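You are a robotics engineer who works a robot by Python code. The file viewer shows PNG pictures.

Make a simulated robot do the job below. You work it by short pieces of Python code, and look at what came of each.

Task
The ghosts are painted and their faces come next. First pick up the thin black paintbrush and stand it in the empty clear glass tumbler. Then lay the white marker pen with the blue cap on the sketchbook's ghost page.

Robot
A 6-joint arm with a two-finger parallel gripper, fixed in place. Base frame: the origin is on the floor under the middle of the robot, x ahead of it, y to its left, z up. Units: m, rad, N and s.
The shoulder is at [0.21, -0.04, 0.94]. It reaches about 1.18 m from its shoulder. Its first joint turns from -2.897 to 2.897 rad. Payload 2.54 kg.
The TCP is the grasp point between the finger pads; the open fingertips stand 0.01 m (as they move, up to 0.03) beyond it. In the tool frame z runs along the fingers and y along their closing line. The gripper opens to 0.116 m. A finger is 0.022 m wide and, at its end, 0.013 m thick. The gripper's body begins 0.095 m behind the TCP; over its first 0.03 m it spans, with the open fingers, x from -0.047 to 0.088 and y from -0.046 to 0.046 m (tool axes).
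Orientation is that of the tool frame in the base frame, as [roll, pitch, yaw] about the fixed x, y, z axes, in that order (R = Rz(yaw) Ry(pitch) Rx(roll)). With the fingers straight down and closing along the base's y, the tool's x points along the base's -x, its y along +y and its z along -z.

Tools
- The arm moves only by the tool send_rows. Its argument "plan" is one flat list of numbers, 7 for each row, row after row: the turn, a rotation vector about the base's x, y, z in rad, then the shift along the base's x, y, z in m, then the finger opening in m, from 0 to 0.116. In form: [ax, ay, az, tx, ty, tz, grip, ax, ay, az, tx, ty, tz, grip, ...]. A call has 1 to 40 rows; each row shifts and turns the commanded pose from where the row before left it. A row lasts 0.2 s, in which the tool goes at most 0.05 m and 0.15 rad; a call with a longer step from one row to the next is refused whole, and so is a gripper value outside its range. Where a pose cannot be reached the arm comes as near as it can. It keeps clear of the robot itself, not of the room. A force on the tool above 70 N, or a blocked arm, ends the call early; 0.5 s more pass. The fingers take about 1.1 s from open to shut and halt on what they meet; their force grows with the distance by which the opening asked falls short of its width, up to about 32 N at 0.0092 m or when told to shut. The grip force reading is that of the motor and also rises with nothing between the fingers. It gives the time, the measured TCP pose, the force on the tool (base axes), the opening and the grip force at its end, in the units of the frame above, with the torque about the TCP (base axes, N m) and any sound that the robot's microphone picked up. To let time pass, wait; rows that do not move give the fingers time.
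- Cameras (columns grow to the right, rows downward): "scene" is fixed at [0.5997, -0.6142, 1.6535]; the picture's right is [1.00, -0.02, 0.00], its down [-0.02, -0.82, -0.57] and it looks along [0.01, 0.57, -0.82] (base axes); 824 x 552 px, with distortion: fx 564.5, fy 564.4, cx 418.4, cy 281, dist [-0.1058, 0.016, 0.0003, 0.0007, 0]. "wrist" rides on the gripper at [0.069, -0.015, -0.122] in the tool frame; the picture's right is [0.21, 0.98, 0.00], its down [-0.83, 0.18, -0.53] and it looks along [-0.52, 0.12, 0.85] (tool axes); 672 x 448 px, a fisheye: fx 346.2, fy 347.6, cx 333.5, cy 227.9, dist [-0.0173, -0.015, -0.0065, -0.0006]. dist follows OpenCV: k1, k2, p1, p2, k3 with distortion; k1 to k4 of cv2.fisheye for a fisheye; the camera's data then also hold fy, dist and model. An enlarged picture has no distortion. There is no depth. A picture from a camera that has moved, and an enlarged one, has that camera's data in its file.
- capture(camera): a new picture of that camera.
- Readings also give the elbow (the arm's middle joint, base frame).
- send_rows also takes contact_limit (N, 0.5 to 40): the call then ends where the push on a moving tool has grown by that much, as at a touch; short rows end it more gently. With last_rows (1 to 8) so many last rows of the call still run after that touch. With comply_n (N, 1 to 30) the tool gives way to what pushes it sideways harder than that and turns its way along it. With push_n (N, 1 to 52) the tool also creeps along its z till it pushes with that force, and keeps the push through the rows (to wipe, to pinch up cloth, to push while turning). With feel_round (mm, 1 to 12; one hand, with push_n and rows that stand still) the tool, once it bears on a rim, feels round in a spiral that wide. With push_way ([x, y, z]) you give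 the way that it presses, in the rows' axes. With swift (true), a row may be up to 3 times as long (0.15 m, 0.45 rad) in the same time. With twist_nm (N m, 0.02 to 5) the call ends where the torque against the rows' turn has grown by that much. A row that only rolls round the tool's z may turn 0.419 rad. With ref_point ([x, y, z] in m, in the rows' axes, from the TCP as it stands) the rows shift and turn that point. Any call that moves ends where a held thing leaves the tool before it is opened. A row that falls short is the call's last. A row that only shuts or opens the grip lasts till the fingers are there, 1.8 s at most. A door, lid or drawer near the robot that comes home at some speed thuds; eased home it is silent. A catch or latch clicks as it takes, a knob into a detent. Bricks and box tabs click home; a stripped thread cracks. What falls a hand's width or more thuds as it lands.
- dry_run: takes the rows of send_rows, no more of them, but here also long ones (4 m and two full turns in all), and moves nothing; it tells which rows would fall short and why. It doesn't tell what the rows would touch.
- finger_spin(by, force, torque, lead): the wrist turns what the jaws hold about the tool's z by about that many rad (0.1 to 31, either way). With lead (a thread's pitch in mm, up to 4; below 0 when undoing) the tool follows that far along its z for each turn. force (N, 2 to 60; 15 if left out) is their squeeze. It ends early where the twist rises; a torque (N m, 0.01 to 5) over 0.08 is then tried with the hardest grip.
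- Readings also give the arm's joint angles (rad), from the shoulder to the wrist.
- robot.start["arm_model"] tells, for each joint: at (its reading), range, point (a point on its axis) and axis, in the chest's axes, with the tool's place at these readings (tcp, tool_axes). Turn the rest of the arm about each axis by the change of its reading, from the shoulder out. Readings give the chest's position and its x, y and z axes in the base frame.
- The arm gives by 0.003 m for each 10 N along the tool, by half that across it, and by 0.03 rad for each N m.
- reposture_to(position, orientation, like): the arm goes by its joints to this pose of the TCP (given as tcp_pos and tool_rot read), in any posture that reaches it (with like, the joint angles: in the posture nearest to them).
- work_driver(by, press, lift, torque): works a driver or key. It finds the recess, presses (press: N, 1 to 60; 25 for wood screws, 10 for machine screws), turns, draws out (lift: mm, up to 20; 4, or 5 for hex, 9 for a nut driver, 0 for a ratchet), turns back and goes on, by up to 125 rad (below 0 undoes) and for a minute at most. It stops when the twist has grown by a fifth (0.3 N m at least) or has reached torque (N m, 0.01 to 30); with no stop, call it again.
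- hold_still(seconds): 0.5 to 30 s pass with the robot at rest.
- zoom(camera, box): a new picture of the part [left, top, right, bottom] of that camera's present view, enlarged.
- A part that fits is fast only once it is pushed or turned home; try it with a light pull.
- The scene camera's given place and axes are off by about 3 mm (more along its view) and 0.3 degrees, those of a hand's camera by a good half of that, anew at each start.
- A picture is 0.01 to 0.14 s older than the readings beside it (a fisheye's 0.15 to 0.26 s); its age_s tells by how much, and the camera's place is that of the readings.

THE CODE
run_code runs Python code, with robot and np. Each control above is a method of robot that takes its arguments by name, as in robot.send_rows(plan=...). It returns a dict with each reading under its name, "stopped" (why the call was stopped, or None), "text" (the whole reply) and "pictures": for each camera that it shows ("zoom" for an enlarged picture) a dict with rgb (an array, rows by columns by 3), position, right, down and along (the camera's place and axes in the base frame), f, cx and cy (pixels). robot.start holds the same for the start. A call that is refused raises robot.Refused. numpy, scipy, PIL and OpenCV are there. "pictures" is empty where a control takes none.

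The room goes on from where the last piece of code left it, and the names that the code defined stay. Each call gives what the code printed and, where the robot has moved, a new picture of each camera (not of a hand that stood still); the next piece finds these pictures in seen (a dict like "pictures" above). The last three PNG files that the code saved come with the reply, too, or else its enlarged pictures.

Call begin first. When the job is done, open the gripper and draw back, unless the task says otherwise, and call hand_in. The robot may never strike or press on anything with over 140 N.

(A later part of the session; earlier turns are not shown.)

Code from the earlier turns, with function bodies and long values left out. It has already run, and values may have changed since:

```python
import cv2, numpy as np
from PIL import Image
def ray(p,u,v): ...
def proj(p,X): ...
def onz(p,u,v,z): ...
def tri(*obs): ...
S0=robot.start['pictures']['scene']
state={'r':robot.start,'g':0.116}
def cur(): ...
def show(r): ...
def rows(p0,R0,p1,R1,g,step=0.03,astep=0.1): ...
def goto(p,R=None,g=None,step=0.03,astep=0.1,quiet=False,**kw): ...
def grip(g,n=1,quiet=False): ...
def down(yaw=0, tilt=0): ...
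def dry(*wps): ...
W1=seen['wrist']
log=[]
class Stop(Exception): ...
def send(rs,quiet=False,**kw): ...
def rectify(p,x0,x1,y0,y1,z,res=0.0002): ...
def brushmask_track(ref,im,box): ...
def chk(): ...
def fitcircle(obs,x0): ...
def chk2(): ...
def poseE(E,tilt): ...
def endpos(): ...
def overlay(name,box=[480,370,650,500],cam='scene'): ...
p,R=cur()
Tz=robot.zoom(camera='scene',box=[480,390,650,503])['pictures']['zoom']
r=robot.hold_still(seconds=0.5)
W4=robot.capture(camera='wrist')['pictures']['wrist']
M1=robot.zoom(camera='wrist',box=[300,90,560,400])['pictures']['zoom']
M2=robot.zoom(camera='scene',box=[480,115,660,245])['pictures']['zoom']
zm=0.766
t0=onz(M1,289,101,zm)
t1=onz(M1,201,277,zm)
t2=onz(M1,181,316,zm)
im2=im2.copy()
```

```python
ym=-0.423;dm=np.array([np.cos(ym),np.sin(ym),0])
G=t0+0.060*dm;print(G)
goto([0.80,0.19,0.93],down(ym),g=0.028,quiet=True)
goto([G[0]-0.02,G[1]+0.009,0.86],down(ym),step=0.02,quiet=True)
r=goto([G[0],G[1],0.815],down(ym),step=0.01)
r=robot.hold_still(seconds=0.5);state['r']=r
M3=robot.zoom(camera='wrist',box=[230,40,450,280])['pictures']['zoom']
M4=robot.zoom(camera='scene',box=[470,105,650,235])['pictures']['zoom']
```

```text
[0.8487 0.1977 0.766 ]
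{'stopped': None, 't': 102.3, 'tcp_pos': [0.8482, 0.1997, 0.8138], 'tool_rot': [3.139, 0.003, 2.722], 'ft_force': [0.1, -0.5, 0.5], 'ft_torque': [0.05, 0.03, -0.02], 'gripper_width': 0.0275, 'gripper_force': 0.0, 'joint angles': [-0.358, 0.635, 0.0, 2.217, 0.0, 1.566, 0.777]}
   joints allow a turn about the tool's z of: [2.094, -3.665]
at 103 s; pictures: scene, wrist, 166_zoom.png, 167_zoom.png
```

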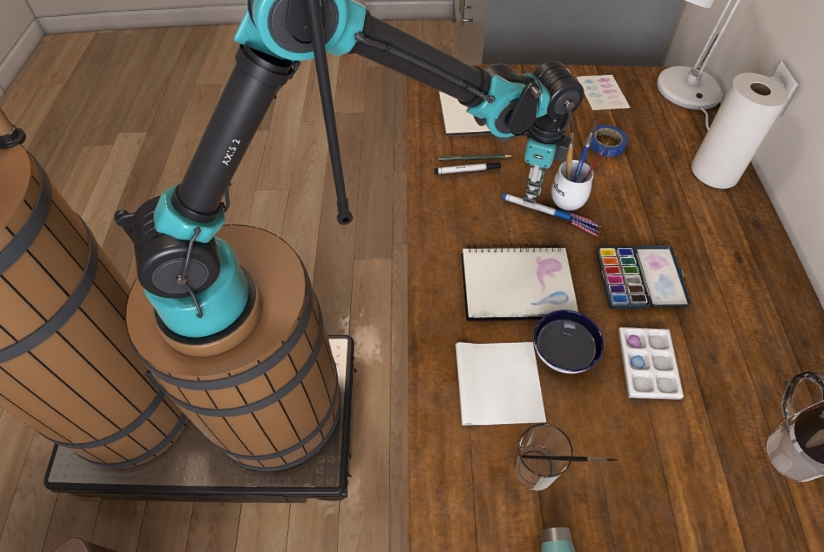

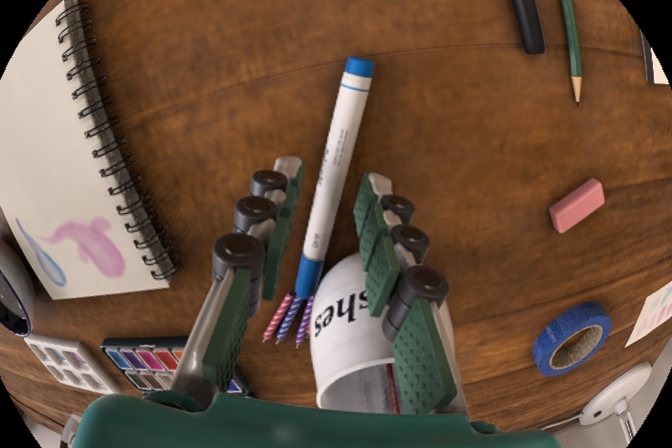

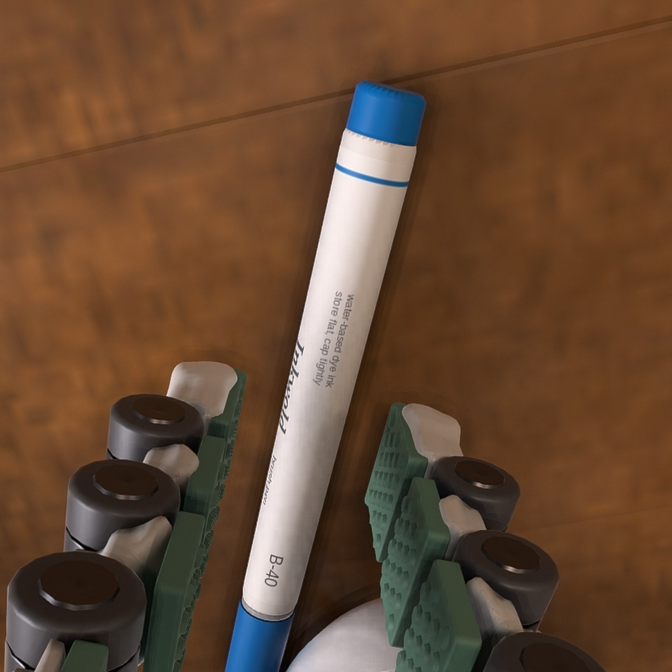

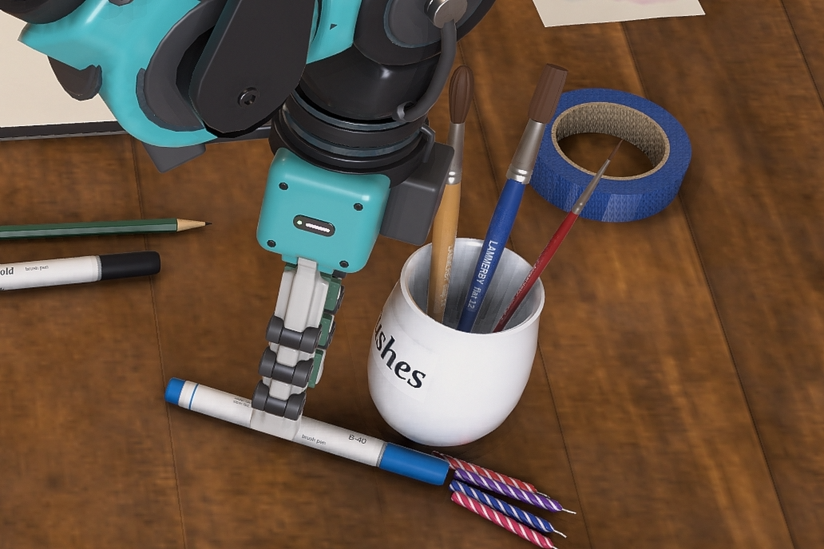

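```python
p,R=cur()
offs=[R.inv().apply(onz(M3,u,v,0.767)-p) for u,v in [(372,176),(322,385),(268,610)]];print(offs)
print('dia',np.linalg.norm(onz(M3,336,166,0.767)-onz(M3,408,184,0.767)))
print('yellow tip in tool',R.inv().apply(np.array([0.9185,0.2547,0.9455])-p))
dy=np.mean([o[1] for o in offs[1:]])
sh=R.apply([0,dy,0])
send([[0,0,0,sh[0],sh[1],-0.006,0.028],[0,0,0,0,0,-0.007,0.028]],quiet=True)
r=send([[0,0,0,0,0,-0.001,0.028]]*20,contact_limit=4)
M5=robot.zoom(camera='wrist',box=[230,40,450,280])['pictures']['zoom']
```

```text
[array([ 0.0445, -0.0004,  0.0469]), array([ 0.0019, -0.0005,  0.047 ]), array([-0.0597, -0.0006,  0.0472])]
dia 0.013945000306587126
yellow tip in tool [-0.0421  0.0793 -0.1312]
{'stopped': "stopped in row 15: the force on the tool changed by as much as was asked; the commanded pose now lies on the row's line, as far along as the tool got", 't': 107.1, 'tcp_pos': [0.8481, 0.1983, 0.7902], 'tool_rot': [3.139, 0.003, 2.722], 'ft_force': [0.1, -0.4, -0.3], 'ft_torque': [0.01, -0.01, 0.02], 'gripper_width': 0.0275, 'gripper_force': 0.1, 'joint angles': [-0.356, 0.668, 0.0, 2.265, 0.0, 1.566, 0.777]}
   joints allow a turn about the tool's z of: [2.094, -3.665] | stopped in row 15: the force on the tool changed by as much as was asked; the commanded pose now lies on the row's line, as far along as the tool got
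at 107 s; pictures: scene, wrist, 171_zoom.png
```

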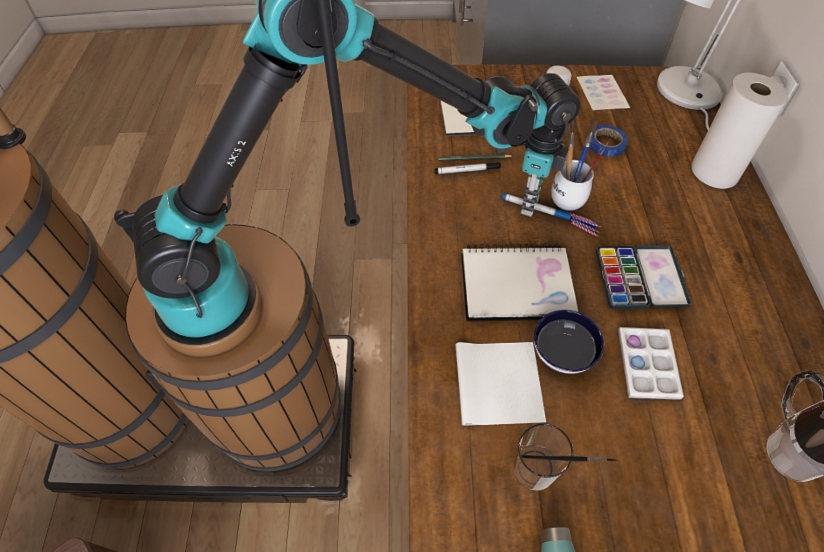

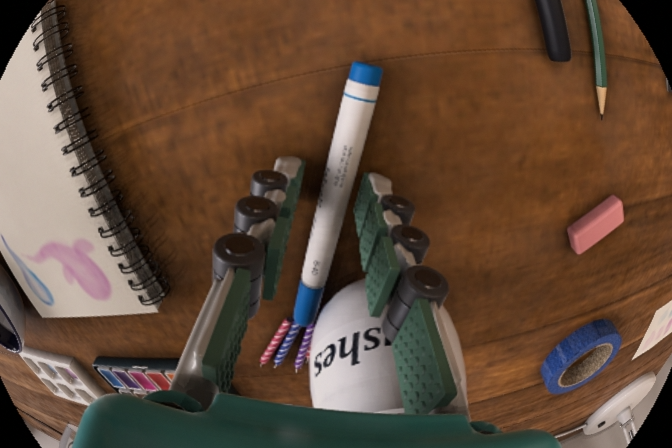

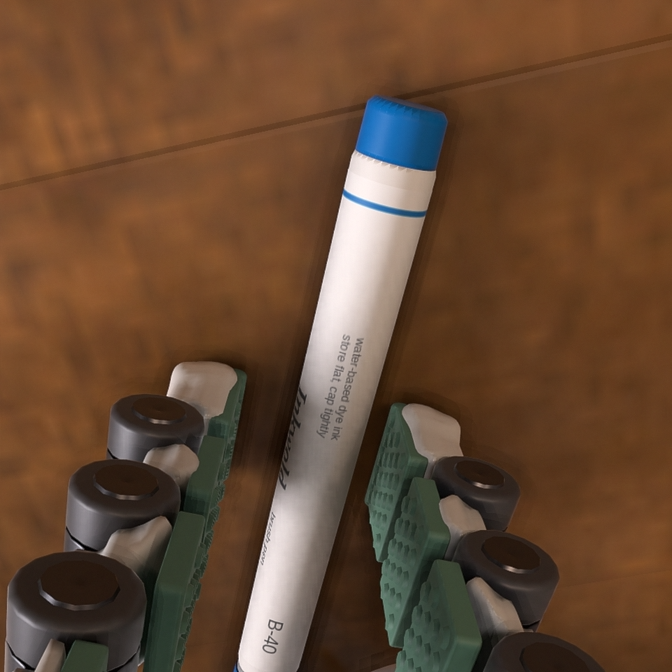

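```python
p,R=cur();sh=R.apply([0,0.0008,0])
send([[0,0,0,sh[0],sh[1],0,0.028],[0,0,0,0,0,-0.002,0.028]],quiet=True)
grip(0.019,n=2,quiet=True)
r=grip(0.010,n=4)
MR=robot.zoom(camera='wrist',box=[280,70,410,200])['pictures']['zoom']
r=send([[0,0,0,-0.0003,0.00013,0.001,0.010]]*8+[[0,0,0,0,0,0,0.010]]*3)
r=robot.hold_still(seconds=2);state['r']=r;show(r)
MR2=robot.zoom(camera='wrist',box=[280,70,410,200])['pictures']['zoom']
M6=robot.zoom(camera='scene',box=[470,125,650,255])['pictures']['zoom']
```

```text
{'stopped': None, 't': 110.5, 'tcp_pos': [0.848, 0.1977, 0.7884], 'tool_rot': [3.14, -0.004, 2.722], 'ft_force': [1.0, -0.7, 3.9], 'ft_torque': [-0.04, 0.01, 0.01], 'gripper_width': 0.0134, 'gripper_force': 8.5, 'joint angles': [-0.354, 0.672, 0.0, 2.267, 0.005, 1.571, 0.775]}
   mean force: [0.03, -0.76, 3.86] | joints allow a turn about the tool's z of: [2.094, -3.665]
{'stopped': None, 't': 112.8, 'tcp_pos': [0.8483, 0.1986, 0.795], 'tool_rot': [3.136, -0.006, 2.723], 'ft_force': [-0.5, 0.4, 0.5], 'ft_torque': [0.0, 0.0, -0.01], 'gripper_width': 0.0134, 'gripper_force': 8.6, 'joint angles': [-0.356, 0.661, 0.0, 2.255, 0.007, 1.569, 0.777]}
   mean force: [0.15, 0.16, 0.09] | joints allow a turn about the tool's z of: [2.094, -3.665]
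{'stopped': None, 't': 114.8, 'tcp_pos': [0.8483, 0.1986, 0.795], 'tool_rot': [3.136, -0.006, 2.723], 'ft_force': [0.4, -0.2, -0.3], 'ft_torque': [0.01, 0.0, 0.0], 'gripper_width': 0.0134, 'gripper_force': 8.8, 'joint angles': [-0.356, 0.661, 0.0, 2.255, 0.007, 1.569, 0.777]}
   mean force: [-0.05, 0.07, -0.05]
at 115 s; pictures: scene, wrist, 176_zoom.png, 179_zoom.png, 180_zoom.png
```

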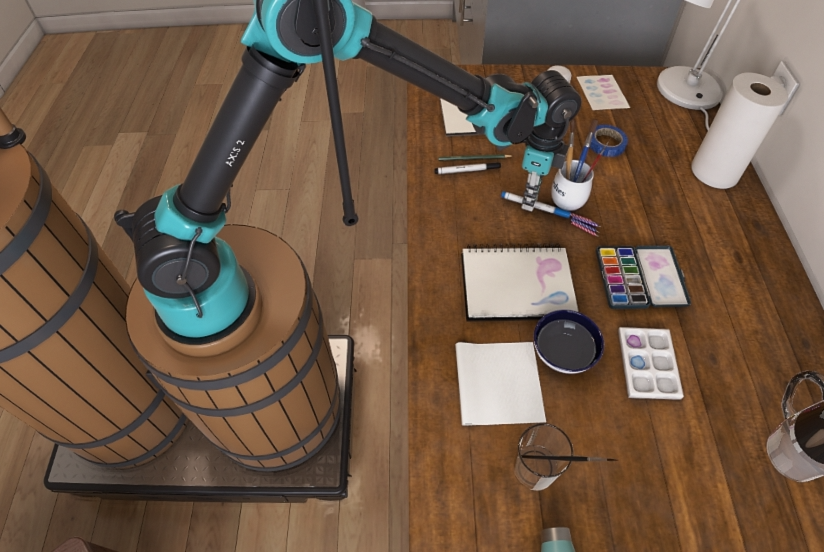

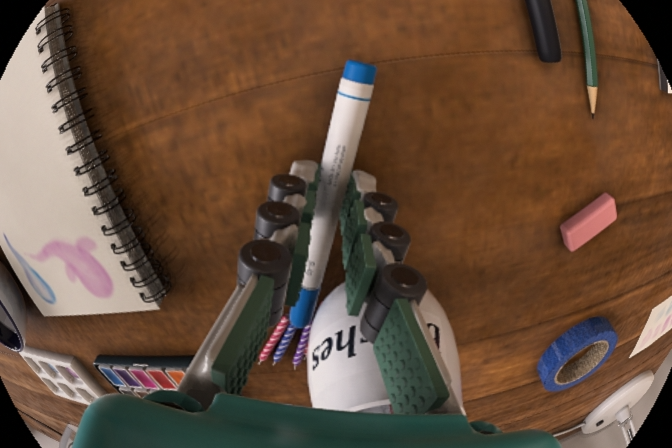

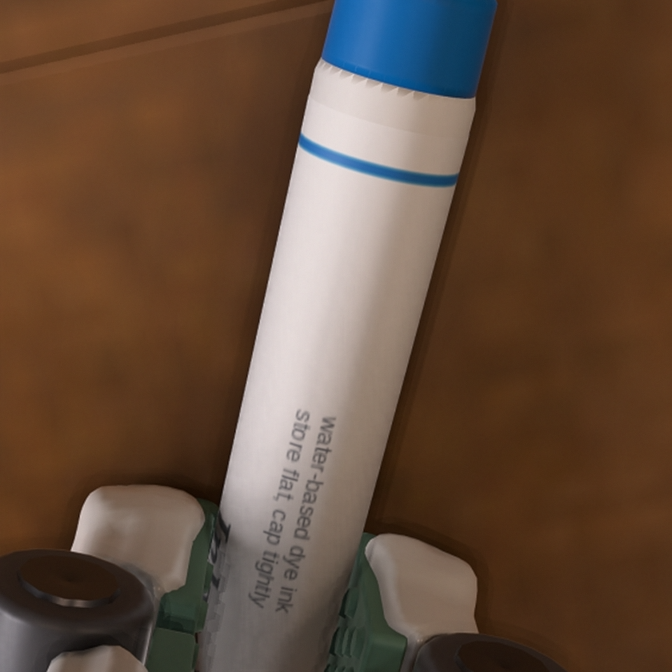

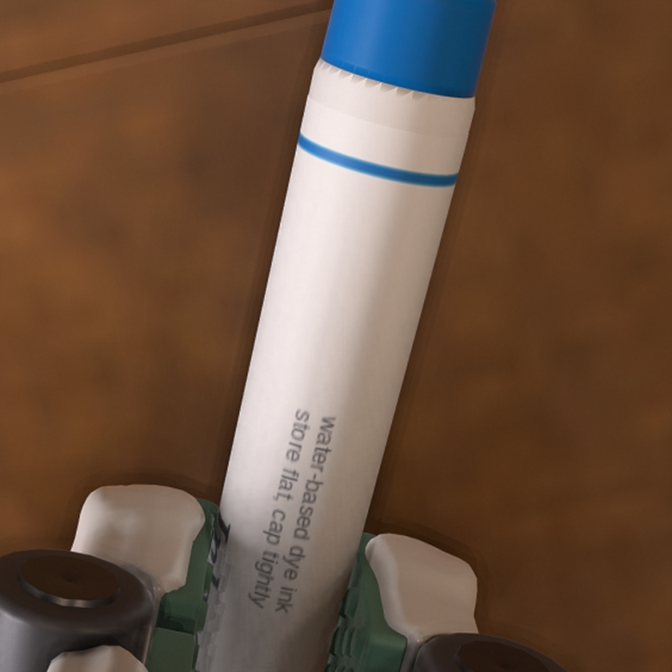

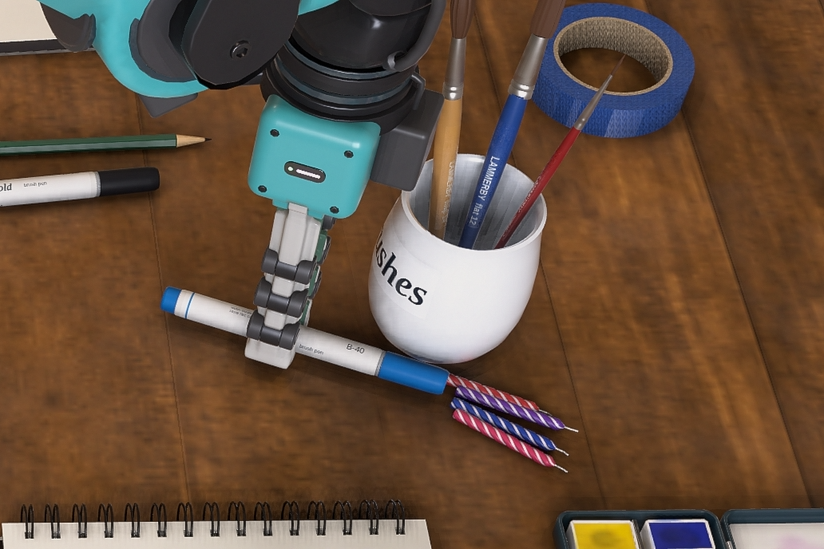

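```python
def chk3():
    z=robot.zoom(camera='wrist',box=[280,70,410,200])['pictures']['zoom']
    a=brushmask_track(MR['rgb'],z['rgb'],(330,50,440,210));b=brushmask_track(MR['rgb'],z['rgb'],(260,420,335,600))
    print(state['r']['tcp_pos'],state['r']['gripper_width'],state['r']['gripper_force'],a,b)
    if state['r']['gripper_width']<0.012: raise Stop('hold changed')
goto([0.828,0.196,0.805],step=0.004,quiet=True);chk3()
goto([0.80,0.17,0.84],step=0.006,quiet=True);chk3()
goto([0.775,0.09,0.845],down(-0.1),step=0.008,astep=0.04,quiet=True);chk3()
yp=0.75;dp_=np.array([np.cos(yp),np.sin(yp),0])
P=np.array([0.769,-0.005,0])-0.016*dp_;print(P)
goto([P[0],P[1],0.84],down(yp),step=0.008,astep=0.05,quiet=True);chk3()
goto([P[0],P[1],0.818],down(yp),step=0.005,quiet=True);chk3()
M7=robot.zoom(camera='scene',box=[440,220,610,333])['pictures']['zoom']
```

```text
[0.8269, 0.1976, 0.8069] 0.0134 8.4 (-0.64, -0.2, 1.0) (-0.37, -0.06, 1.0)
[0.7999, 0.1675, 0.8393] 0.0134 8.3 (-0.8, -0.21, 1.0) (-0.47, -0.08, 0.99)
[0.7727, 0.0917, 0.8451] 0.0134 8.6 (-0.62, -0.24, 0.99) (-0.59, 0.02, 0.97)
[ 0.7573 -0.0159  0.    ]
[0.7579, -0.0164, 0.8393] 0.0134 8.4 (0.66, 0.06, 0.97) (-0.85, -0.07, 0.92)
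[0.7567, -0.0163, 0.818] 0.0134 8.5 (0.44, -0.12, 0.97) (-0.84, -0.01, 0.91)
at 127 s; pictures: scene, wrist, 189_zoom.png, 191_zoom.png, 192_zoom.png
```

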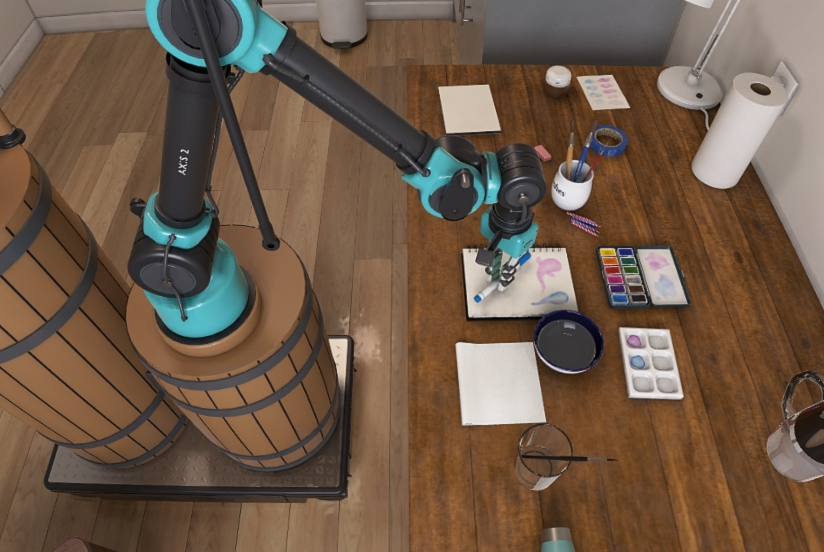

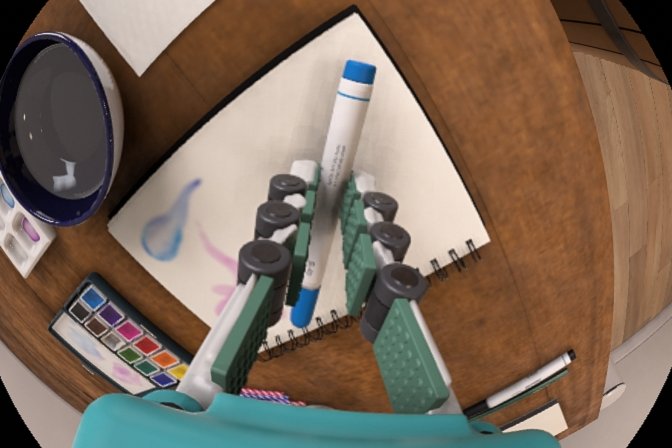

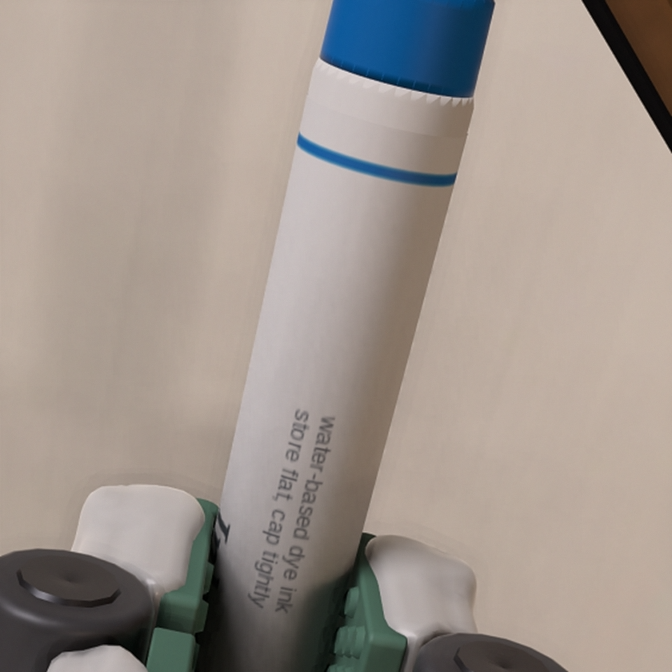

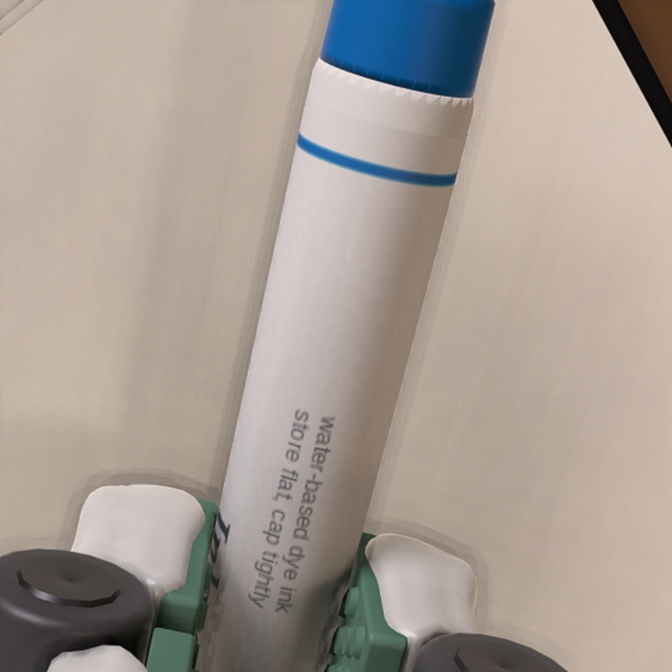

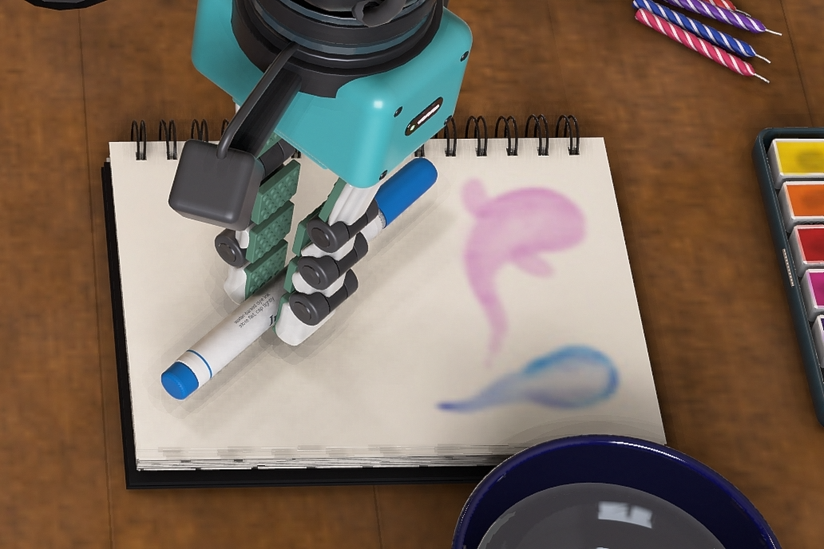

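```python
r=send([[0,0,0,0,0,-0.001,0.010]]*24,contact_limit=3)
r=robot.hold_still(seconds=0.5);state['r']=r;show(r)
chk3()
M7=robot.zoom(camera='scene',box=[440,220,610,333])['pictures']['zoom']
```

```text
{'stopped': "stopped in row 16: the force on the tool changed by as much as was asked; the commanded pose now lies on the row's line, as far along as the tool got", 't': 130.2, 'tcp_pos': [0.7581, -0.0152, 0.8053], 'tool_rot': [-3.139, 0.003, -2.393], 'ft_force': [0.6, 0.2, 1.5], 'ft_torque': [-0.01, 0.01, 0.01], 'gripper_width': 0.0134, 'gripper_force': 8.8, 'joint angles': [-0.044, 0.424, 0.0, 2.414, -0.002, 1.566, -0.707]}
   joints allow a turn about the tool's z of: [3.665, -2.269] | stopped in row 16: the force on the tool changed by as much as was asked; the commanded pose now lies on the row's line, as far along as the tool got
{'stopped': None, 't': 130.8, 'tcp_pos': [0.7581, -0.0152, 0.8053], 'tool_rot': [-3.139, 0.003, -2.393], 'ft_force': [0.4, 0.3, 1.1], 'ft_torque': [0.0, 0.04, -0.04], 'gripper_width': 0.0134, 'gripper_force': 7.8, 'joint angles': [-0.044, 0.424, 0.0, 2.414, -0.002, 1.566, -0.707]}
   mean force: [0.37, 0.16, 1.12]
[0.7581, -0.0152, 0.8053] 0.0134 7.8 (-0.61, 0.9, 0.97) (-1.96, 0.76, 0.88)
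at 131 s; pictures: scene, wrist, 196_zoom.png, 197_zoom.png
```

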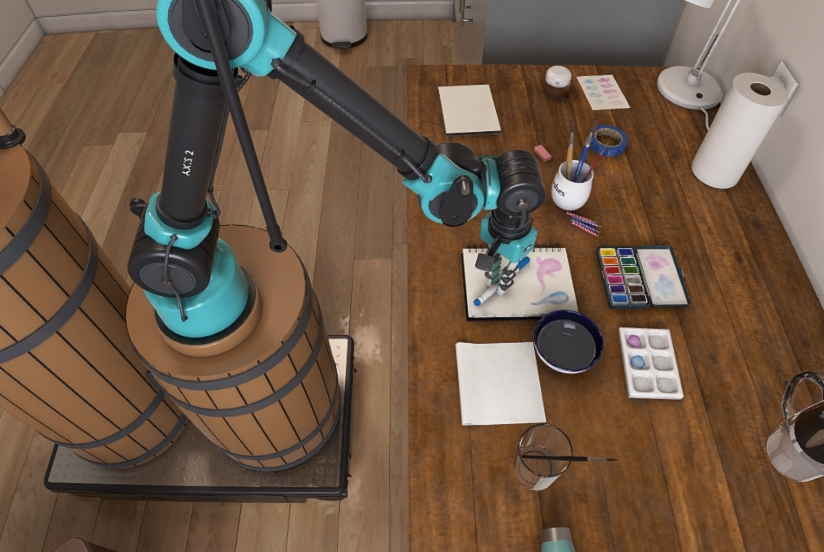

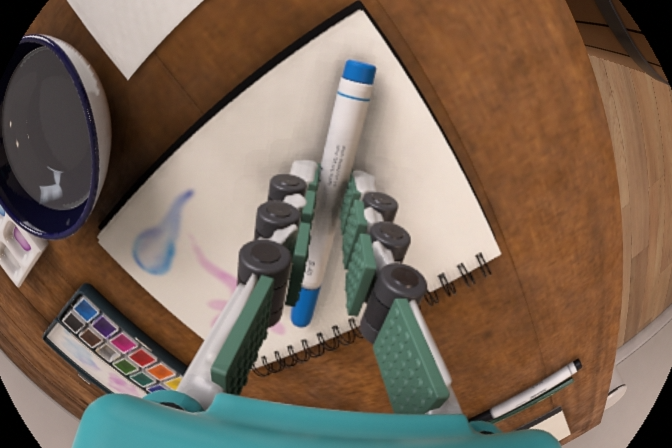

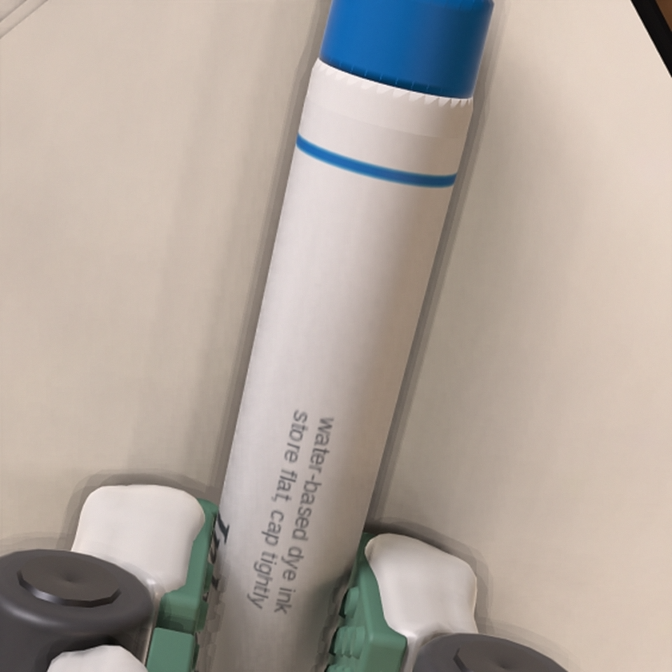

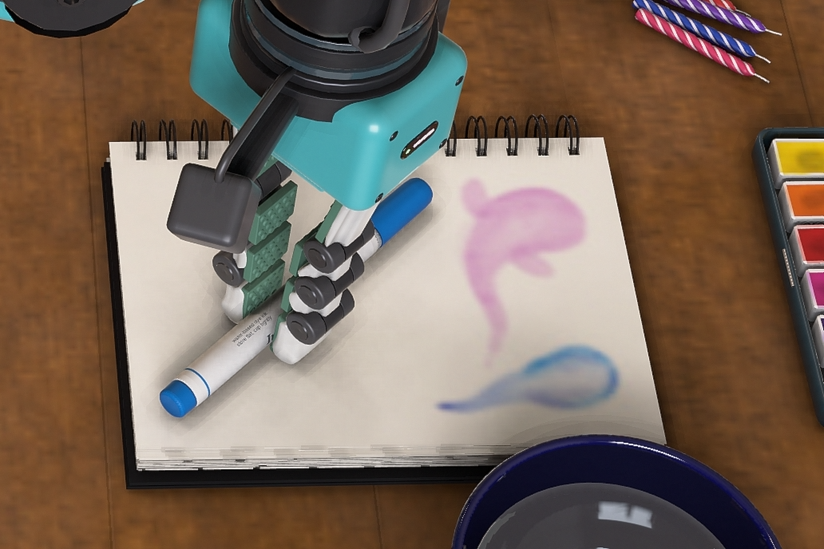

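```python
grip(0.018,n=4)
send([[0,0,0,0,0,0.001,0.018]]*2+[[0,0,0,0,0,0,0.024]]*3)
send([[0,0,0,0,0,0.004,0.024]]*6+[[0,0,0,0,0,0.012,0.024]]*5)
r=robot.hold_still(seconds=2);state['r']=r
M8=robot.zoom(camera='scene',box=[440,220,610,333])['pictures']['zoom']
```

```text
{'stopped': None, 't': 132.2, 'tcp_pos': [0.7578, -0.0154, 0.8056], 'tool_rot': [-3.139, 0.002, -2.393], 'ft_force': [0.7, -0.6, 1.7], 'ft_torque': [-0.02, -0.04, -0.02], 'gripper_width': 0.0171, 'gripper_force': 0.2, 'joint angles': [-0.044, 0.424, 0.0, 2.412, 0.0, 1.567, -0.707]}
   mean force: [0.31, -0.19, 2.11] | joints allow a turn about the tool's z of: [3.665, -2.269]
{'stopped': None, 't': 133.6, 'tcp_pos': [0.7571, -0.0155, 0.8072], 'tool_rot': [-3.14, 0.002, -2.393], 'ft_force': [-1.0, 0.0, 0.1], 'ft_torque': [0.0, -0.02, 0.01], 'gripper_width': 0.0237, 'gripper_force': 0.1, 'joint angles': [-0.045, 0.422, 0.0, 2.409, 0.0, 1.567, -0.705]}
   mean force: [-0.04, -0.3, 0.13] | joints allow a turn about the tool's z of: [3.665, -2.269]
{'stopped': None, 't': 136.9, 'tcp_pos': [0.7579, -0.0148, 0.8888], 'tool_rot': [-3.14, 0.002, -2.393], 'ft_force': [0.2, 0.6, -0.7], 'ft_torque': [-0.02, 0.0, -0.01], 'gripper_width': 0.0237, 'gripper_force': 0.0, 'joint angles': [-0.047, 0.286, 0.0, 2.196, 0.0, 1.567, -0.703]}
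   joints allow a turn about the tool's z of: [3.665, -2.269]
at 139 s; pictures: scene, wrist, 203_zoom.png
```

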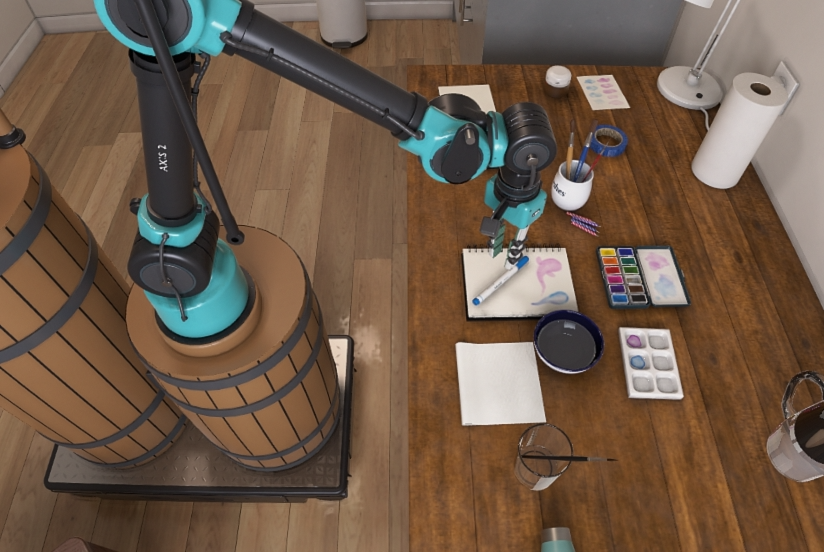

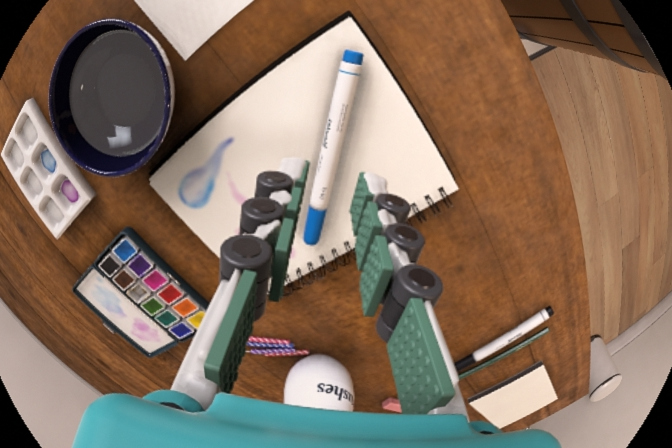

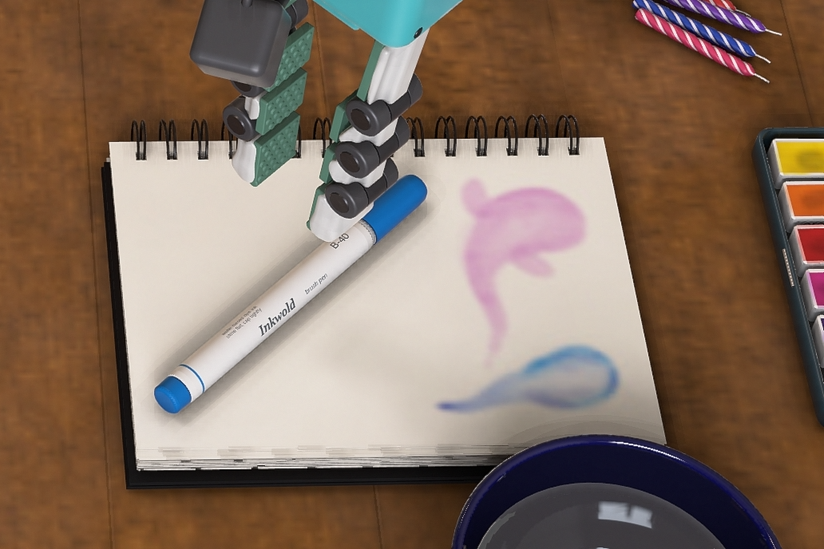

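```python
goto([0.73,-0.03,1.0],g=0.116,quiet=True)
goto([0.56,-0.2,1.05],down(0),quiet=True)
goto([0.50,-0.28,1.06],down(0),quiet=True)
F1=robot.zoom(camera='scene',box=[440,220,610,333])['pictures']['zoom']
T1b=robot.zoom(camera='scene',box=[480,390,650,503])['pictures']['zoom']
r=robot.hold_still(seconds=8);state['r']=r;show(r)
F2=robot.zoom(camera='scene',box=[440,220,610,333])['pictures']['zoom']
T2b=robot.zoom(camera='scene',box=[480,390,650,503])['pictures']['zoom']
print('marker',brushmask_track(M8['rgb'],F1['rgb'],(145,350,220,420)),brushmask_track(M8['rgb'],F2['rgb'],(145,350,220,420)))
print('brush',brushmask_track(Tz['rgb'],T1b['rgb'],(490,305,670,350)),brushmask_track(Tz['rgb'],T2b['rgb'],(490,305,670,350)))
SF=robot.capture(camera='scene')['pictures']['scene'];WF=robot.capture(camera='wrist')['pictures']['wrist']
c=proj(WF,[0.81,-0.365,0.84])[0]
TW=robot.zoom(camera='wrist',box=[int(c[0]-75),int(c[1]-75),int(c[0]+75),int(c[1]+75)])['pictures']['zoom']
a=S0['rgb'].astype(float);b=SF['rgb'].astype(float);b*=a[:,420:].mean((0,1))/b[:,420:].mean((0,1))
d=np.clip(np.abs(a-b).max(2)*3,0,255).astype(np.uint8)
Image.fromarray(np.hstack([SF['rgb'][:,400:],np.stack([d]*3,2)[:,400:]])).save('diff.png')
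Image.fromarray(F2['rgb']).save('final_page.png');Image.fromarray(TW['rgb']).save('final_tumbler.png')
print([t for t in log if 'sound' in t or 'heard' in t or 'thud' in t])
```

```text
{'stopped': None, 't': 151.7, 'tcp_pos': [0.4993, -0.2798, 1.0615], 'tool_rot': [-3.139, 0.001, 3.136], 'ft_force': [-0.5, -0.1, 0.1], 'ft_torque': [-0.03, 0.0, -0.01], 'gripper_width': 0.115, 'gripper_force': 0.0, 'joint angles': [0.689, -0.262, 0.0, 1.733, -0.002, 1.569, -0.684]}
   mean force: [0.02, -0.02, -0.07]
marker (-0.0, -0.0, 1.0) (-0.0, -0.0, 1.0)
brush (0.0, -0.01, 1.0) (-0.0, -0.01, 1.0)
[]
at 152 s; pictures: scene, wrist, diff.png, final_page.png, final_tumbler.png
```

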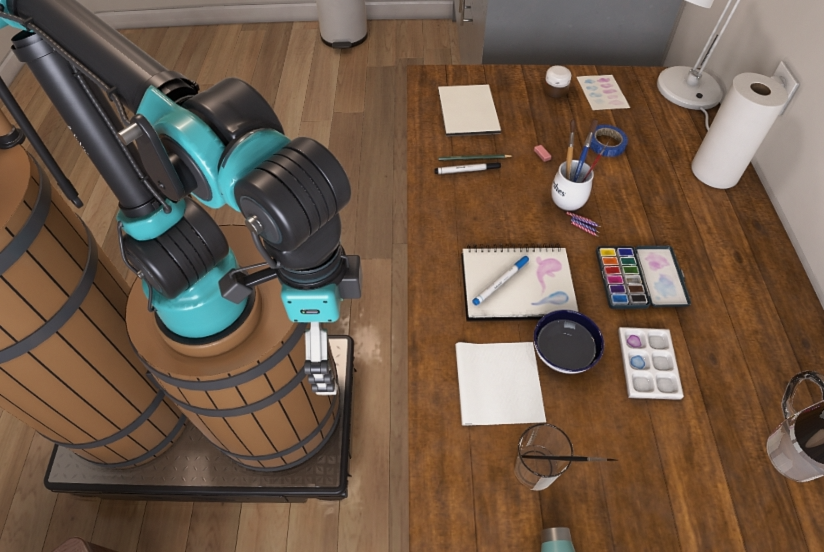

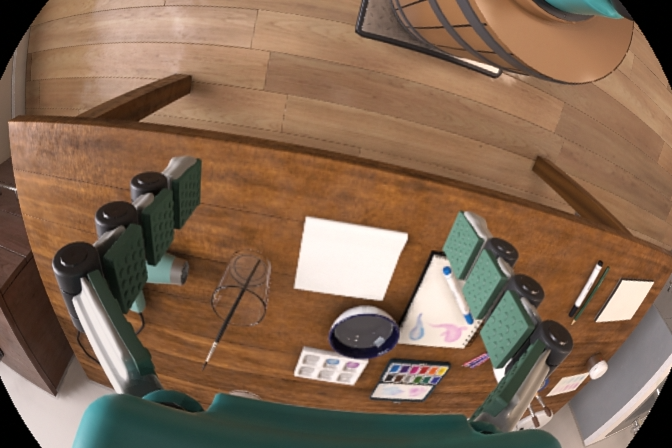

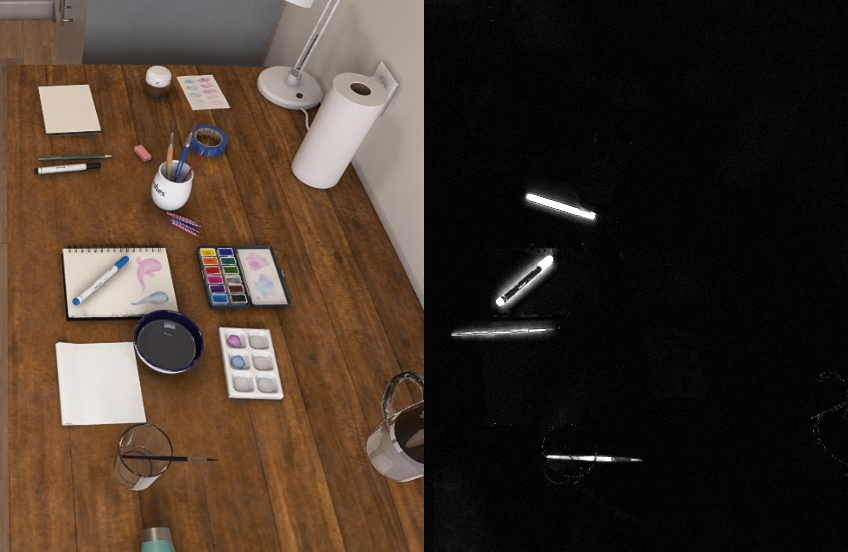

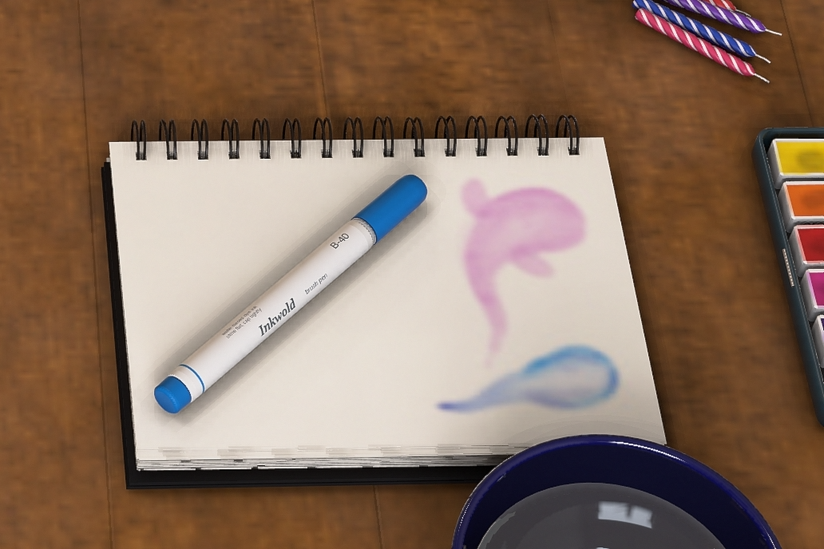

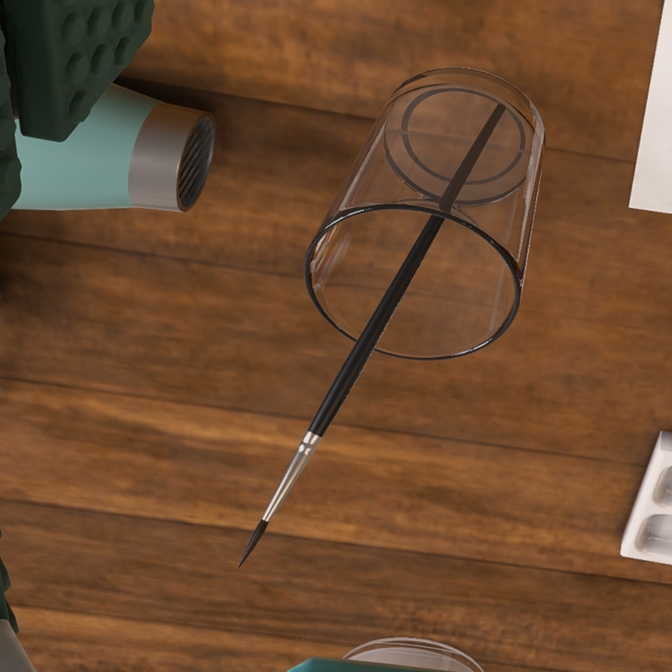

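Request:
hand_in()

```text
Handed in.
```

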